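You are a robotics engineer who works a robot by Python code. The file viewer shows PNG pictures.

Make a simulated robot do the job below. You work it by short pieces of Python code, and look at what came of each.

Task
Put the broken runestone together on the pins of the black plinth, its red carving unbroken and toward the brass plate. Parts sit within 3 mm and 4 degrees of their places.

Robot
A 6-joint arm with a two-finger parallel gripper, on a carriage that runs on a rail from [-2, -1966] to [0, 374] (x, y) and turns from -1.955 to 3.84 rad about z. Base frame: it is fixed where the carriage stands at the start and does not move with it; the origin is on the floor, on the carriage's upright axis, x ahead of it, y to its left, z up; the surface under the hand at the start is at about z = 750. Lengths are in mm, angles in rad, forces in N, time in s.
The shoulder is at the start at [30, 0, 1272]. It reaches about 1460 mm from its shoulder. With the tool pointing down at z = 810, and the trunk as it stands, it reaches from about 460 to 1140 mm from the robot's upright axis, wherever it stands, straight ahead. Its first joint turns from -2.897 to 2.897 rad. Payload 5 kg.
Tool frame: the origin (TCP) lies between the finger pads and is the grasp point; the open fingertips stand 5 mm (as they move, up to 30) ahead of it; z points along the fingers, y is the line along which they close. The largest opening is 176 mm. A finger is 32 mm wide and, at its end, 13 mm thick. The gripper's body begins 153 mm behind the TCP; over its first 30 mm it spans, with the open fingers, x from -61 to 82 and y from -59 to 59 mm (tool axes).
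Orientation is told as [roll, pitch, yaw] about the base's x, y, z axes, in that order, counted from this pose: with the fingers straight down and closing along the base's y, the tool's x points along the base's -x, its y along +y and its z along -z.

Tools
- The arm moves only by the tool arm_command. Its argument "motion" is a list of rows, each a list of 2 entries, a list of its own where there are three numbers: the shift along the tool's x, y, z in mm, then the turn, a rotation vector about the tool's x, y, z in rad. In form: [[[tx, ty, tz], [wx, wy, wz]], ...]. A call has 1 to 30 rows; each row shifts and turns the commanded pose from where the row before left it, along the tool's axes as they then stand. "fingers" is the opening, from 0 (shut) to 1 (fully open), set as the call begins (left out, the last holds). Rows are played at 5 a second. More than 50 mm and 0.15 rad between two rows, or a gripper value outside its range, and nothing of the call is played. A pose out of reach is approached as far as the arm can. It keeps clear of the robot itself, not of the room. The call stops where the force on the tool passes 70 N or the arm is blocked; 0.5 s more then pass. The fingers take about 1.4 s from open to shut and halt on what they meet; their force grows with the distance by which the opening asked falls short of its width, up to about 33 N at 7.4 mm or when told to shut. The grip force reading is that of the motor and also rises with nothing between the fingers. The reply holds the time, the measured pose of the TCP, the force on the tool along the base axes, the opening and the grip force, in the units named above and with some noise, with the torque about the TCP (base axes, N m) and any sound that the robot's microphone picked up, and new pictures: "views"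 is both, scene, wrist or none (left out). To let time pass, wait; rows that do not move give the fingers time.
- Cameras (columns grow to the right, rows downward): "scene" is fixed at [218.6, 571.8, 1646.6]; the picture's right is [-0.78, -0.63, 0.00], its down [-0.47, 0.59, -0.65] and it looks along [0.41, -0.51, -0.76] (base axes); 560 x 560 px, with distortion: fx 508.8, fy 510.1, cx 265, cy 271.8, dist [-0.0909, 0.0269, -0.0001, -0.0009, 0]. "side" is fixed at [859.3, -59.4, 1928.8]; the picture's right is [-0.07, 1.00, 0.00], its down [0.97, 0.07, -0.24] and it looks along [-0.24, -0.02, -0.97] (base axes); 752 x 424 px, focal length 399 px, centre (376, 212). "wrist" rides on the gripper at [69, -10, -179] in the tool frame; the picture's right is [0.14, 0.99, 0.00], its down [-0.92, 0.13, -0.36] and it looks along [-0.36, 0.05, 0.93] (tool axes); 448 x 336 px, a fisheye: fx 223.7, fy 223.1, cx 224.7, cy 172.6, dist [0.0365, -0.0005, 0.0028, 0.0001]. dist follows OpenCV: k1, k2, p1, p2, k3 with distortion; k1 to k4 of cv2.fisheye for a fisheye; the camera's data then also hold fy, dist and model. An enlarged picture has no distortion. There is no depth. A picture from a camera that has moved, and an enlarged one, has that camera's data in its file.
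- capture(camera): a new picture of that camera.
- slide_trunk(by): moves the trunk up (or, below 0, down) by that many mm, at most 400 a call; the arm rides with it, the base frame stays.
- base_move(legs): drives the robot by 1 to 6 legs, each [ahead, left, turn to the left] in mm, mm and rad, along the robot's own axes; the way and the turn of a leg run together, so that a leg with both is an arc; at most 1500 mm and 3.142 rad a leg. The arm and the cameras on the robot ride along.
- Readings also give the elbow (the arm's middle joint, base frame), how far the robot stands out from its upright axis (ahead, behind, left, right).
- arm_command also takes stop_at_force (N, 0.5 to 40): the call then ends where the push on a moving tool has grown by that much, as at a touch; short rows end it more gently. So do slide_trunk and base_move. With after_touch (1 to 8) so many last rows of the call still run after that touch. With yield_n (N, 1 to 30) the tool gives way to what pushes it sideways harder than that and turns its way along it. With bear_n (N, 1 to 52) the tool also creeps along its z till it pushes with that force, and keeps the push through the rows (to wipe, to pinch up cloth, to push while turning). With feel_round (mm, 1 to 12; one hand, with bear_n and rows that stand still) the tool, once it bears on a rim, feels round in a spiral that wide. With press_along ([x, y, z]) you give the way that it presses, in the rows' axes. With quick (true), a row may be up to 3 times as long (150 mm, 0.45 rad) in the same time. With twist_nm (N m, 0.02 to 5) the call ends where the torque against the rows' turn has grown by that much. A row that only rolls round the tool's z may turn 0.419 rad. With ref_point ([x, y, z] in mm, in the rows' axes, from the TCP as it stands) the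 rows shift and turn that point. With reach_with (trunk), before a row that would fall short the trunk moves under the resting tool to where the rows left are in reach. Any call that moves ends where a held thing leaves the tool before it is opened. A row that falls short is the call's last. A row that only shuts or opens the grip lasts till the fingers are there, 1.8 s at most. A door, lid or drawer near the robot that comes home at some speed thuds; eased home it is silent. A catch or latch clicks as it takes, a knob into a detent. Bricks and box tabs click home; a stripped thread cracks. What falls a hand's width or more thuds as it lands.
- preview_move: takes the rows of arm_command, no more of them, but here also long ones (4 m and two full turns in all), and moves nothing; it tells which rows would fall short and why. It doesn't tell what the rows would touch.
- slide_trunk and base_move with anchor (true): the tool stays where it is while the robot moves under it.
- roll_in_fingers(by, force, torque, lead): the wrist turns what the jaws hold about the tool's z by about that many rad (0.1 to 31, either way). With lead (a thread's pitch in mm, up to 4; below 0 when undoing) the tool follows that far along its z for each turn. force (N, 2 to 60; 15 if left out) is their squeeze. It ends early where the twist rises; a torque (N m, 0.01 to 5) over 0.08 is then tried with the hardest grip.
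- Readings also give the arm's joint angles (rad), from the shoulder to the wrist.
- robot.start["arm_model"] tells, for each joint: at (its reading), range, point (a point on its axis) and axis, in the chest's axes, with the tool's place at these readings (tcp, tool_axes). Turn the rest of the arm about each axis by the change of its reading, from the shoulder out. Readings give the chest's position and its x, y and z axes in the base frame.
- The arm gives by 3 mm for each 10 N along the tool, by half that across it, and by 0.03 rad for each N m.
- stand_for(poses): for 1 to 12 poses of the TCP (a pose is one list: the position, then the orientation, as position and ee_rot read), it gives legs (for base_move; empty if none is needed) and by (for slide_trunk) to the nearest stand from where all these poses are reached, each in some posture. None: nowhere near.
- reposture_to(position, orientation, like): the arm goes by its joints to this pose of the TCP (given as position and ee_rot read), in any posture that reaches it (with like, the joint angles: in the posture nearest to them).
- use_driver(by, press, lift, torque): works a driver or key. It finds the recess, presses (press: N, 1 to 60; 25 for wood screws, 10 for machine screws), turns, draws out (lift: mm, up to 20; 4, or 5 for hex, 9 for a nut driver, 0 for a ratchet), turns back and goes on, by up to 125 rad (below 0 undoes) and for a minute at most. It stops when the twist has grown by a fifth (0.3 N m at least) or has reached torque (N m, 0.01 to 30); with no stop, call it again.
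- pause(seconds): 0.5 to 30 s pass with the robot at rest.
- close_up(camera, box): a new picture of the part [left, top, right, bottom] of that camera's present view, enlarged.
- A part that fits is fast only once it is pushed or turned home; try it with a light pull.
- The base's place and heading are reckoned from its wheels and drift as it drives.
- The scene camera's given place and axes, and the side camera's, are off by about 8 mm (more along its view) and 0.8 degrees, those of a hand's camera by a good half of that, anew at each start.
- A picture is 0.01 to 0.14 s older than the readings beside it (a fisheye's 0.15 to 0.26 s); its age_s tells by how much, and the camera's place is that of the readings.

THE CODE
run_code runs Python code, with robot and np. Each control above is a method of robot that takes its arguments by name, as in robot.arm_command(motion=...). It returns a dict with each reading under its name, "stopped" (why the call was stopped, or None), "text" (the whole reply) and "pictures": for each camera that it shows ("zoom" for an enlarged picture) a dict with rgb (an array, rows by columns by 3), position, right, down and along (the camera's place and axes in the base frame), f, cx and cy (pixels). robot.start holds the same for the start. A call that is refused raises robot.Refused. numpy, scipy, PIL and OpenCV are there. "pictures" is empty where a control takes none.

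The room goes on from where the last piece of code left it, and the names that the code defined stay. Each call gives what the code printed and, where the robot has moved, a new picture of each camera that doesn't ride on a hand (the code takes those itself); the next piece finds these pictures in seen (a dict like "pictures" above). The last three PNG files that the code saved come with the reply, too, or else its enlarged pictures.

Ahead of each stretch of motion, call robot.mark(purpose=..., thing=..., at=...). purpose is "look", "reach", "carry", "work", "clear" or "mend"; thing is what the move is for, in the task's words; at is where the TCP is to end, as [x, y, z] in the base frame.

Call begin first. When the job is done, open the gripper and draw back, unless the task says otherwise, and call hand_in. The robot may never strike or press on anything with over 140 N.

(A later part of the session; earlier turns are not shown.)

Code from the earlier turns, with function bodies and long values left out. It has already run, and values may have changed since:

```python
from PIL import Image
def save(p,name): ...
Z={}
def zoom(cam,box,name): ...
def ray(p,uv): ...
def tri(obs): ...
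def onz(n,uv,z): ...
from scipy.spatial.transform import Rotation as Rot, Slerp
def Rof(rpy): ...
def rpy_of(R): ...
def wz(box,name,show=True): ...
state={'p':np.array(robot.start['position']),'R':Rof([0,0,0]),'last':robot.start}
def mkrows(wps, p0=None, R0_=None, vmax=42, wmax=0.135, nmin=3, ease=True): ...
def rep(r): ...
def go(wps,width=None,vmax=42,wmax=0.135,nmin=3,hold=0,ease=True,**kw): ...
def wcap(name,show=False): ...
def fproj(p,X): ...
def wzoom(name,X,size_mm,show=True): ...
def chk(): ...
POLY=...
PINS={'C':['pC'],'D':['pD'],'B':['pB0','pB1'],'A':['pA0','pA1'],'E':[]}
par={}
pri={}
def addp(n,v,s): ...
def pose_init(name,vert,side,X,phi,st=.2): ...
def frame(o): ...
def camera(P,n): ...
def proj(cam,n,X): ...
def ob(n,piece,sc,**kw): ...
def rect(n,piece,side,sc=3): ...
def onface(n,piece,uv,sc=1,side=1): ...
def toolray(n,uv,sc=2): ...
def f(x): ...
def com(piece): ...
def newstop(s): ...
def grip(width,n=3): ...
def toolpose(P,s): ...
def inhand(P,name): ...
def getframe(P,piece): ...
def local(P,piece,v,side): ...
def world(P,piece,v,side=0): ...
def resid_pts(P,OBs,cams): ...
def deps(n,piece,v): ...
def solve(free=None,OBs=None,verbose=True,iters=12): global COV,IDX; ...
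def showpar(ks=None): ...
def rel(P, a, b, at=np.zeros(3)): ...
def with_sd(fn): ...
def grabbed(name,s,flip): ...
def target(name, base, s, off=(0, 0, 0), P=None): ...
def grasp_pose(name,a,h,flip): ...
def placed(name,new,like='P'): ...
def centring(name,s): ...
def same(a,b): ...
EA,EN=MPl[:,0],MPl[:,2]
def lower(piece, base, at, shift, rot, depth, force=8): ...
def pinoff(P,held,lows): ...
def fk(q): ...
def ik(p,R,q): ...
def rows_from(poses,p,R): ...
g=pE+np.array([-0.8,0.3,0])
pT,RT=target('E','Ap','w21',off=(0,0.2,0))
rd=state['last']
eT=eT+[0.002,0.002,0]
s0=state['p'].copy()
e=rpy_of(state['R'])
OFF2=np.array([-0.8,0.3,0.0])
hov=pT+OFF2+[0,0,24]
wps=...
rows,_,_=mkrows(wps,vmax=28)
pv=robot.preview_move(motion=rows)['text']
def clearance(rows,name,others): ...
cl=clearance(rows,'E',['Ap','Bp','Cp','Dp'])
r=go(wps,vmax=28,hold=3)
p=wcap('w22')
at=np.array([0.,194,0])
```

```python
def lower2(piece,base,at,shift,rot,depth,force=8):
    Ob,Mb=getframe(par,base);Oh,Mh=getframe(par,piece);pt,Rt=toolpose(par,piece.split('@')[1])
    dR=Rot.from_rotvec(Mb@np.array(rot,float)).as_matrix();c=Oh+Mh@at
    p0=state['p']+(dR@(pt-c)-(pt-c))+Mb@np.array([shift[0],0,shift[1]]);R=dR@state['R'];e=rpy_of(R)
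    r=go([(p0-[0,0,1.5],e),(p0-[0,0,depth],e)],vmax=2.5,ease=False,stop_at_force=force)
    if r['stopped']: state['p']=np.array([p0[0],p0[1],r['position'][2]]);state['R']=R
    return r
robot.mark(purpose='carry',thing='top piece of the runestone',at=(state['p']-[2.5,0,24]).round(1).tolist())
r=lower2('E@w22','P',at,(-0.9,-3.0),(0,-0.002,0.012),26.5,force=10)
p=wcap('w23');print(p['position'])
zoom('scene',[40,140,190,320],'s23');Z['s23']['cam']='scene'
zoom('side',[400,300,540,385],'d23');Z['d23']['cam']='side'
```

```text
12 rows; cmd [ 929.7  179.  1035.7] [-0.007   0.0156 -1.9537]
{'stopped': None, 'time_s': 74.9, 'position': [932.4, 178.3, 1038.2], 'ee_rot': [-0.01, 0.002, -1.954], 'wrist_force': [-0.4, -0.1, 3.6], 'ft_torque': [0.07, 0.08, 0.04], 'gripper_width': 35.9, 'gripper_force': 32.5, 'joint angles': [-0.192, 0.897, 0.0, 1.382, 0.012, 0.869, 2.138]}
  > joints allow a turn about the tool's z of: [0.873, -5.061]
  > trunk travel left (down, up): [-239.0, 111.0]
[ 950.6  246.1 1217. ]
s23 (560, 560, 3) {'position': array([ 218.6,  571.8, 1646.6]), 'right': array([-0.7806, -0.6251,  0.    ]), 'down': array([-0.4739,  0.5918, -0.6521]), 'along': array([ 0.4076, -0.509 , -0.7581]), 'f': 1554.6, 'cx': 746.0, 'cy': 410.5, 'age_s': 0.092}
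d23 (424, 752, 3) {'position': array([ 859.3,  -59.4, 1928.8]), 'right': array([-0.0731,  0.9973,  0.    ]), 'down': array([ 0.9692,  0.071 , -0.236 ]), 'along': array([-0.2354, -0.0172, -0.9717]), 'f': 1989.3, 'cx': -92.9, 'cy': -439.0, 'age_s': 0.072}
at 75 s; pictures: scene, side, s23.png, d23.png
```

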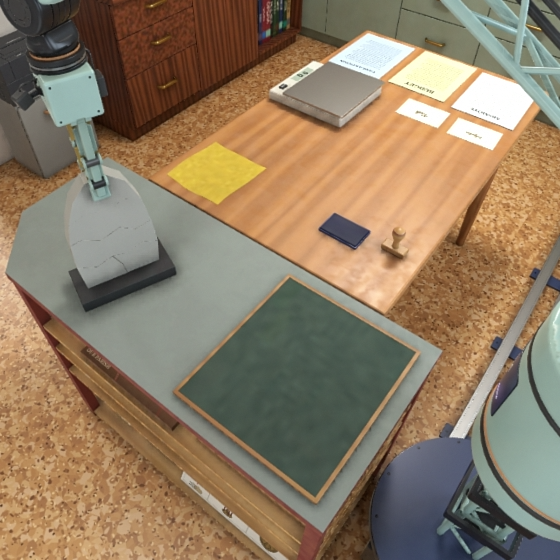

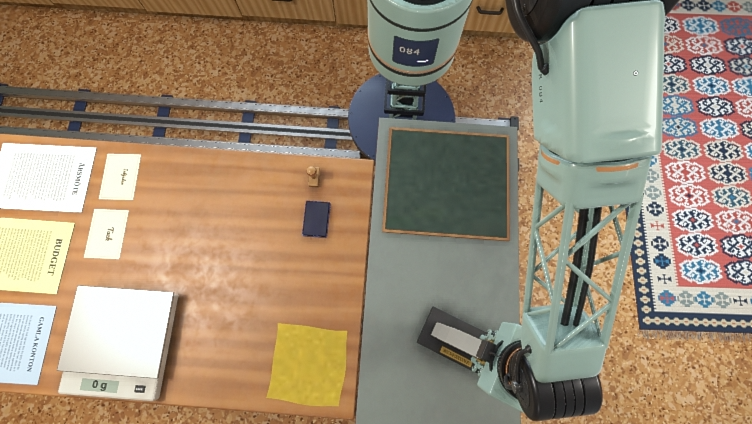

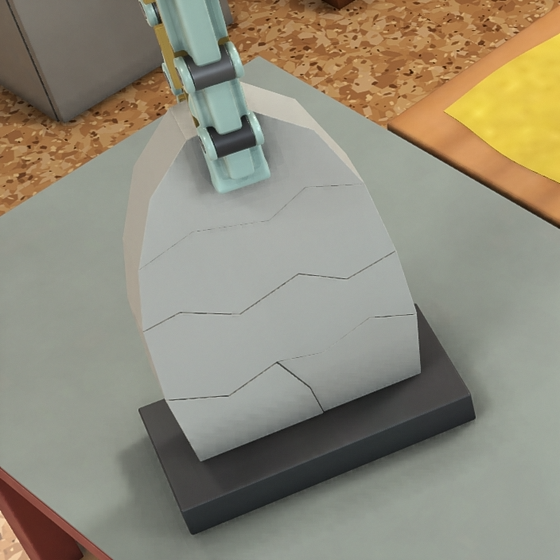

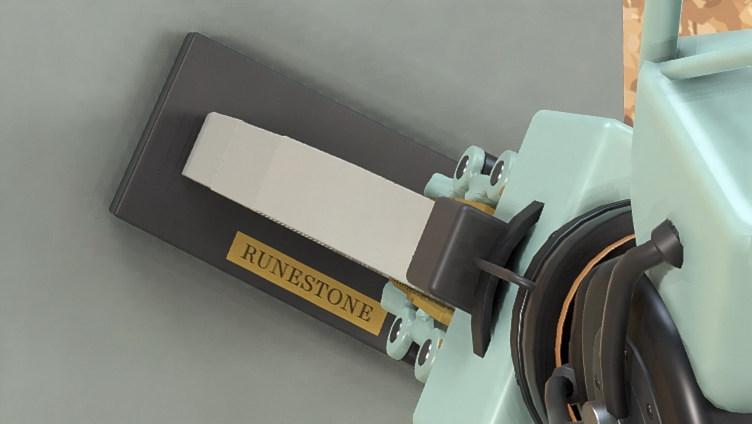

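```python
s0=state['p'].copy();e=rpy_of(state['R'])
wps=[(s0+[0,0,55],e),(s0+[-35,-18,85],[0,0,e[2]]),([765,95,1130],[0,0,e[2]])]
rows,_,_=mkrows(wps,vmax=30);pv=robot.preview_move(motion=rows)['text'];print(len(rows),pv);assert 'every row' in pv
robot.mark(purpose='clear',thing='top piece of the runestone',at=[765,95,1130])
r=grip(70,1)
r=go(wps,width=176,vmax=30,hold=2)
p=wcap('w24');print(p['position'])
wzoom('w24S',[933,183,920],330)
zoom('scene',[40,145,190,320],'s24');Z['s24']['cam']='scene'
zoom('side',[400,300,550,392],'d24');Z['d24']['cam']='side'
```

```text
11 every row is in reach
{'stopped': None, 'time_s': 76.1, 'position': [932.6, 178.4, 1038.3], 'ee_rot': [-0.01, 0.002, -1.954], 'wrist_force': [-0.6, 0.0, -0.9], 'ft_torque': [-0.03, 0.01, 0.04], 'gripper_width': 69.5, 'gripper_force': 0.0, 'joint angles': [-0.192, 0.895, 0.0, 1.382, 0.012, 0.869, 2.138]}
  > mean force: [-0.17, 0.11, -0.75]
  > joints allow a turn about the tool's z of: [0.873, -5.061]
  > trunk travel left (down, up): [-239.0, 111.0]
13 rows; cmd [ 765.   95. 1130.] [ 0.      0.     -1.9537]
{'stopped': None, 'time_s': 78.8, 'position': [766.2, 95.8, 1131.6], 'ee_rot': [-0.002, -0.006, -1.952], 'wrist_force': [0.3, -0.1, -0.8], 'ft_torque': [0.06, 0.01, -0.03], 'gripper_width': 175.9, 'gripper_force': 0.1, 'joint angles': [-0.133, 0.59, 0.0, 1.829, -0.007, 0.726, 2.091]}
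  > mean force: [-0.32, -0.61, 0.1]
  > joints allow a turn about the tool's z of: [0.873, -5.061]
  > trunk travel left (down, up): [-239.0, 111.0]
[ 784.2  164.1 1310.6]
w24S [217, 0, 394, 132] (448, 448, 3) 364.6
s24 (560, 560, 3) {'position': array([ 218.6,  571.8, 1646.6]), 'right': array([-0.7806, -0.6251,  0.    ]), 'down': array([-0.4739,  0.5918, -0.6521]), 'along': array([ 0.4076, -0.509 , -0.7581]), 'f': 1599.6, 'cx': 759.3, 'cy': 406.2, 'age_s': 0.124}
d24 (424, 752, 3) {'position': array([ 859.3,  -59.4, 1928.8]), 'right': array([-0.0731,  0.9973,  0.    ]), 'down': array([ 0.9692,  0.071 , -0.236 ]), 'along': array([-0.2354, -0.0172, -0.9717]), 'f': 1837.9, 'cx': -80.3, 'cy': -405.6, 'age_s': 0.104}
at 79 s; pictures: scene, side, w24S.png, s24.png, d24.png
```

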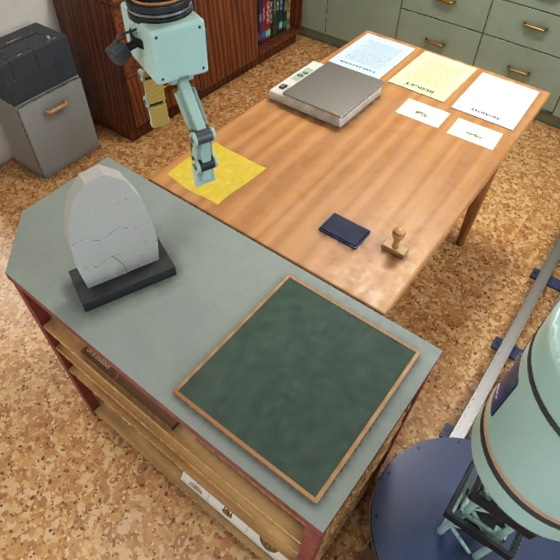

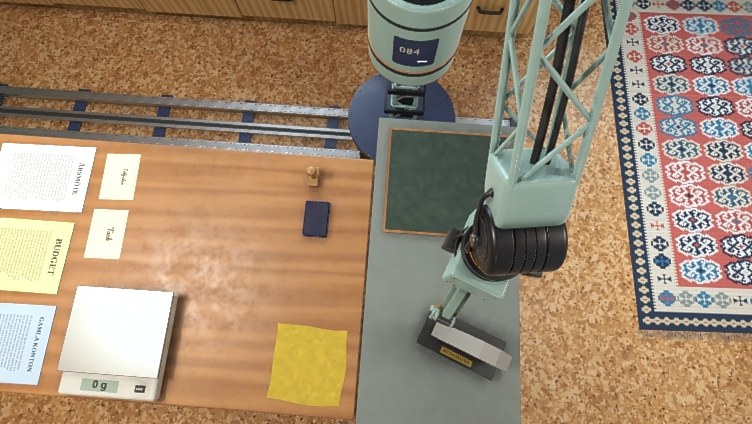

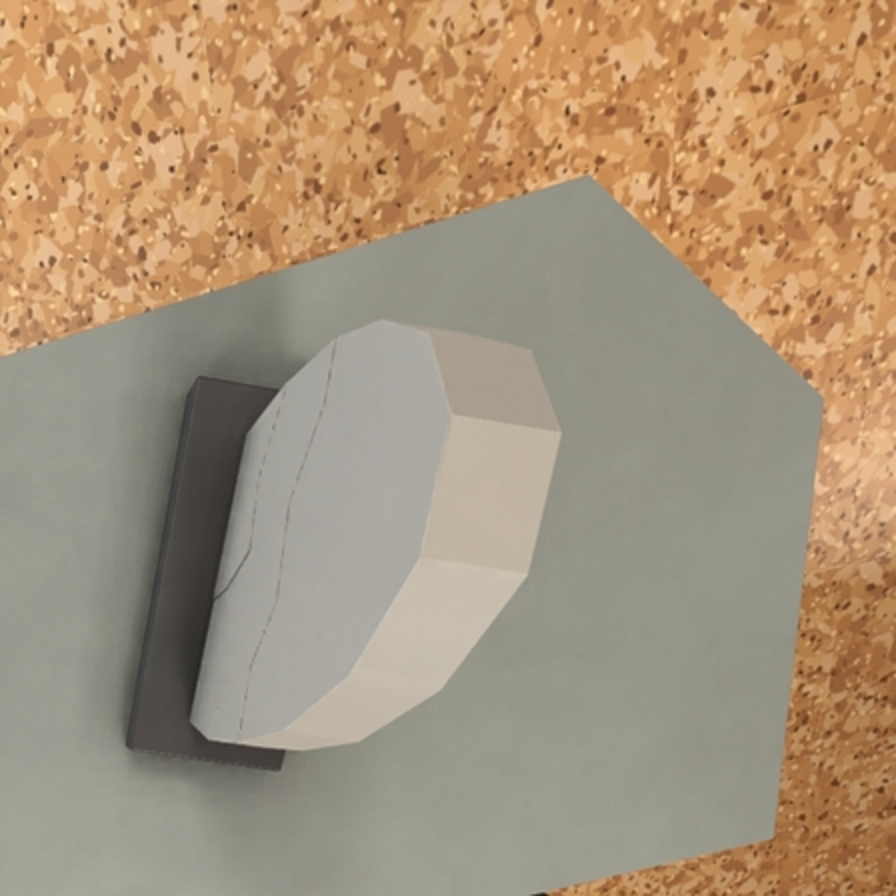

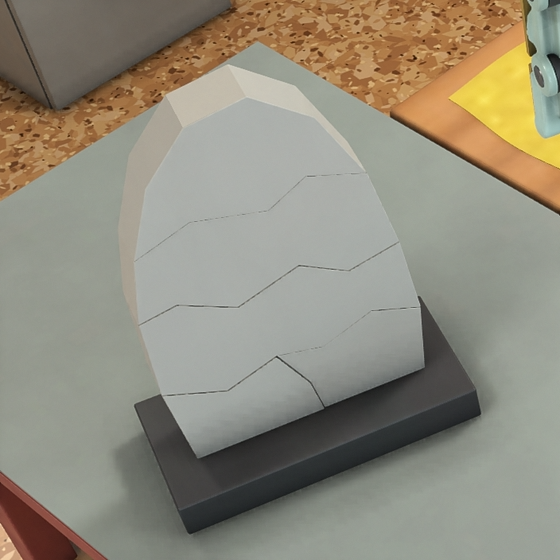

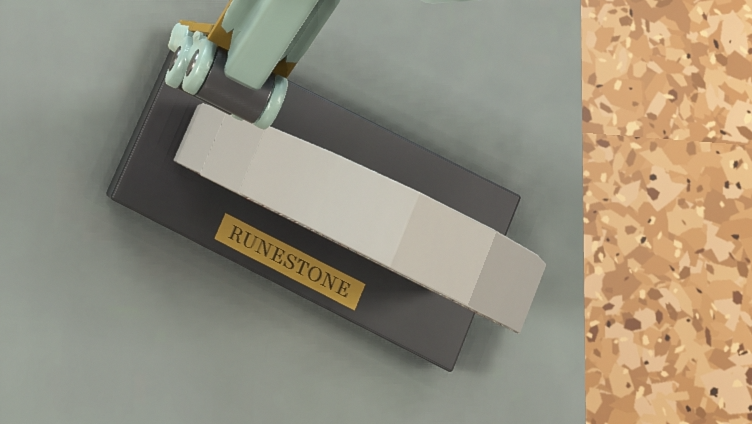

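```python
newstop('w24');placed('E','Ep')
ob('w24S','Ep',2,bT3=(451,414),fT3=(562,432),bT2=(421,558),fT2=(527,575),bT4=(429,332),fT4=(532,350),bT1=(346,680),fT1=(439,690))
ob('w24S','P',2,c4=(199,377),c3=(131,748),c2=(281,770))
ob('s24','Ep',1,bT3=(184,127),fT3=(166,93),bT2=(246,97),fT2=(229,64),bT1=(318,119),fT1=(298,87),bT4=(146,189),b3_4=(135,261),b3_3=(190,222),b3_2=(269,210),b3_1=(306,177),b3_0=(366,173))
ob('d24','Ep',1,bT2=(421,194),fT2=(391,265),bT3=(498,233),fT3=(468,304),bT4=(546,263),fT4=(517,334))
NEW=['w24S','s24','d24'];SD=solve(verbose=False)
for pc in 'CDBAE':
    d,s=with_sd(lambda P:rel(P,pc+'p','P',np.r_[com(pc)[0],0]));print(pc,'along,up,front mm',d[:3].round(1),'+-',s[:3].round(1),'deg',np.degrees(d[3:]).round(1))
p0=robot.start['pictures']['side']['rgb'];p1=seen['side']['rgb']
Image.fromarray(np.vstack([p0,p1])).save('cmp.png')
```

```text
it 6 cost 486.2 median px 0.71 n 774
C along,up,front mm [-0.1  1.2 -0.5] +- [0.2 0.3 0.2] deg [ 0.1  0.1 -0.1]
D along,up,front mm [-0.4  1.6  0.2] +- [0.2 0.4 0.3] deg [0.7 0.1 0.1]
B along,up,front mm [-0.4  2.3  0.2] +- [0.3 0.4 0.3] deg [0.1 0.3 0.1]
A along,up,front mm [-1.   2.6  1.3] +- [0.5 0.4 0.4] deg [0.3 0.2 0.3]
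E along,up,front mm [-1.3  3.7  0.1] +- [0.8 0.5 0.6] deg [0.4 0.  0.3]
at 79 s; pictures: cmp.png
```

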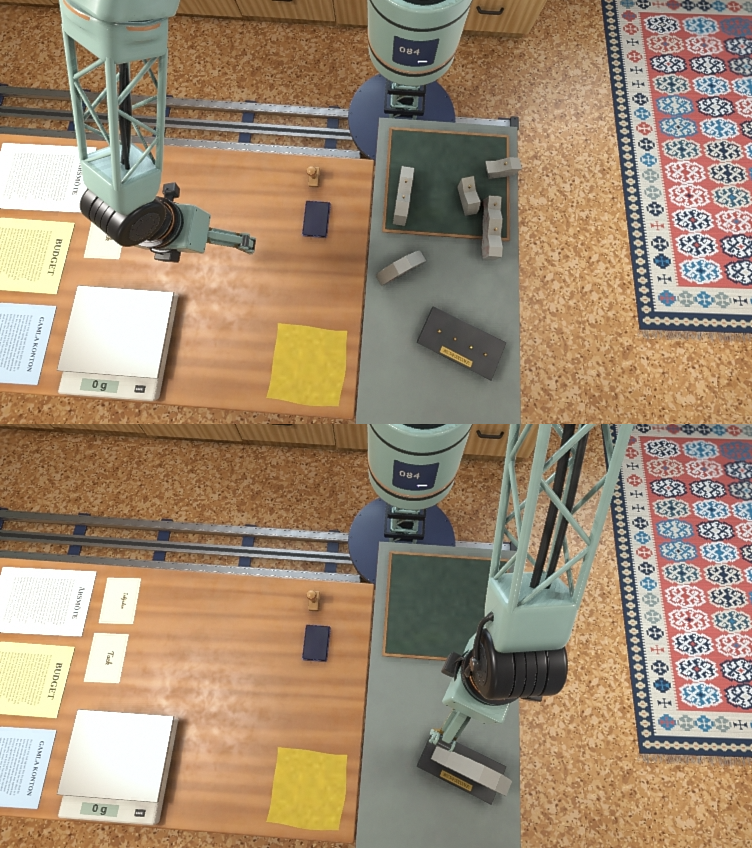

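```python
zoom('scene',[62,180,155,273],'f1')
zoom('scene',[75,225,168,318],'f2')
wzoom('f3',[920,190,900],150)
```

```text
f1 (560, 560, 3) {'position': array([ 218.6,  571.8, 1646.6]), 'right': array([-0.7806, -0.6251,  0.    ]), 'down': array([-0.4739,  0.5918, -0.6521]), 'along': array([ 0.4076, -0.509 , -0.7581]), 'f': 2973.6, 'cx': 1205.1, 'cy': 548.2, 'age_s': 0.124}
f2 (560, 560, 3) {'position': array([ 218.6,  571.8, 1646.6]), 'right': array([-0.7806, -0.6251,  0.    ]), 'down': array([-0.4739,  0.5918, -0.6521]), 'along': array([ 0.4076, -0.509 , -0.7581]), 'f': 2995.8, 'cx': 1132.5, 'cy': 281.7, 'age_s': 0.124}
f3 [256, 30, 333, 88] (448, 448, 3) 984.3
at 79 s; pictures: f1.png, f2.png, f3.png
```

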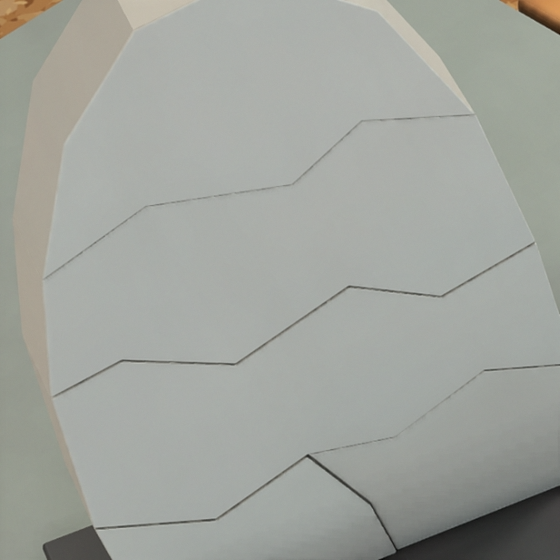

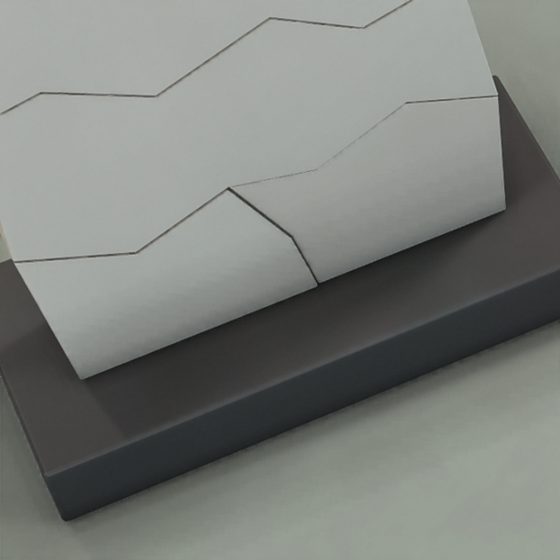

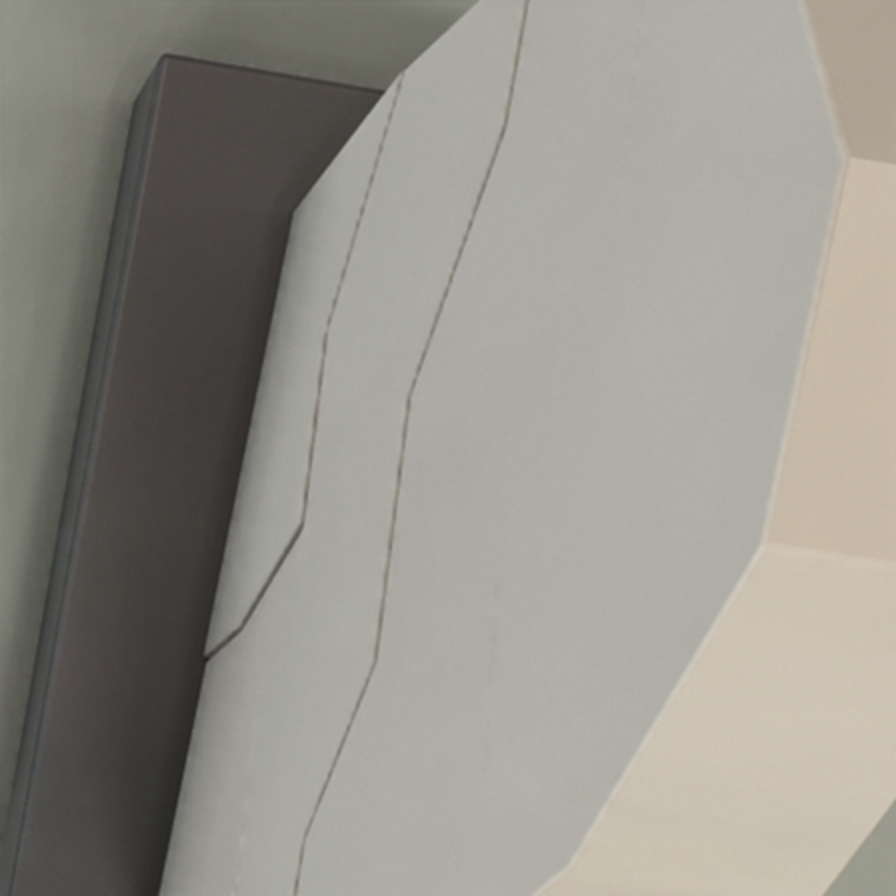

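Request:
hand_in()

```text
Handed in.
```

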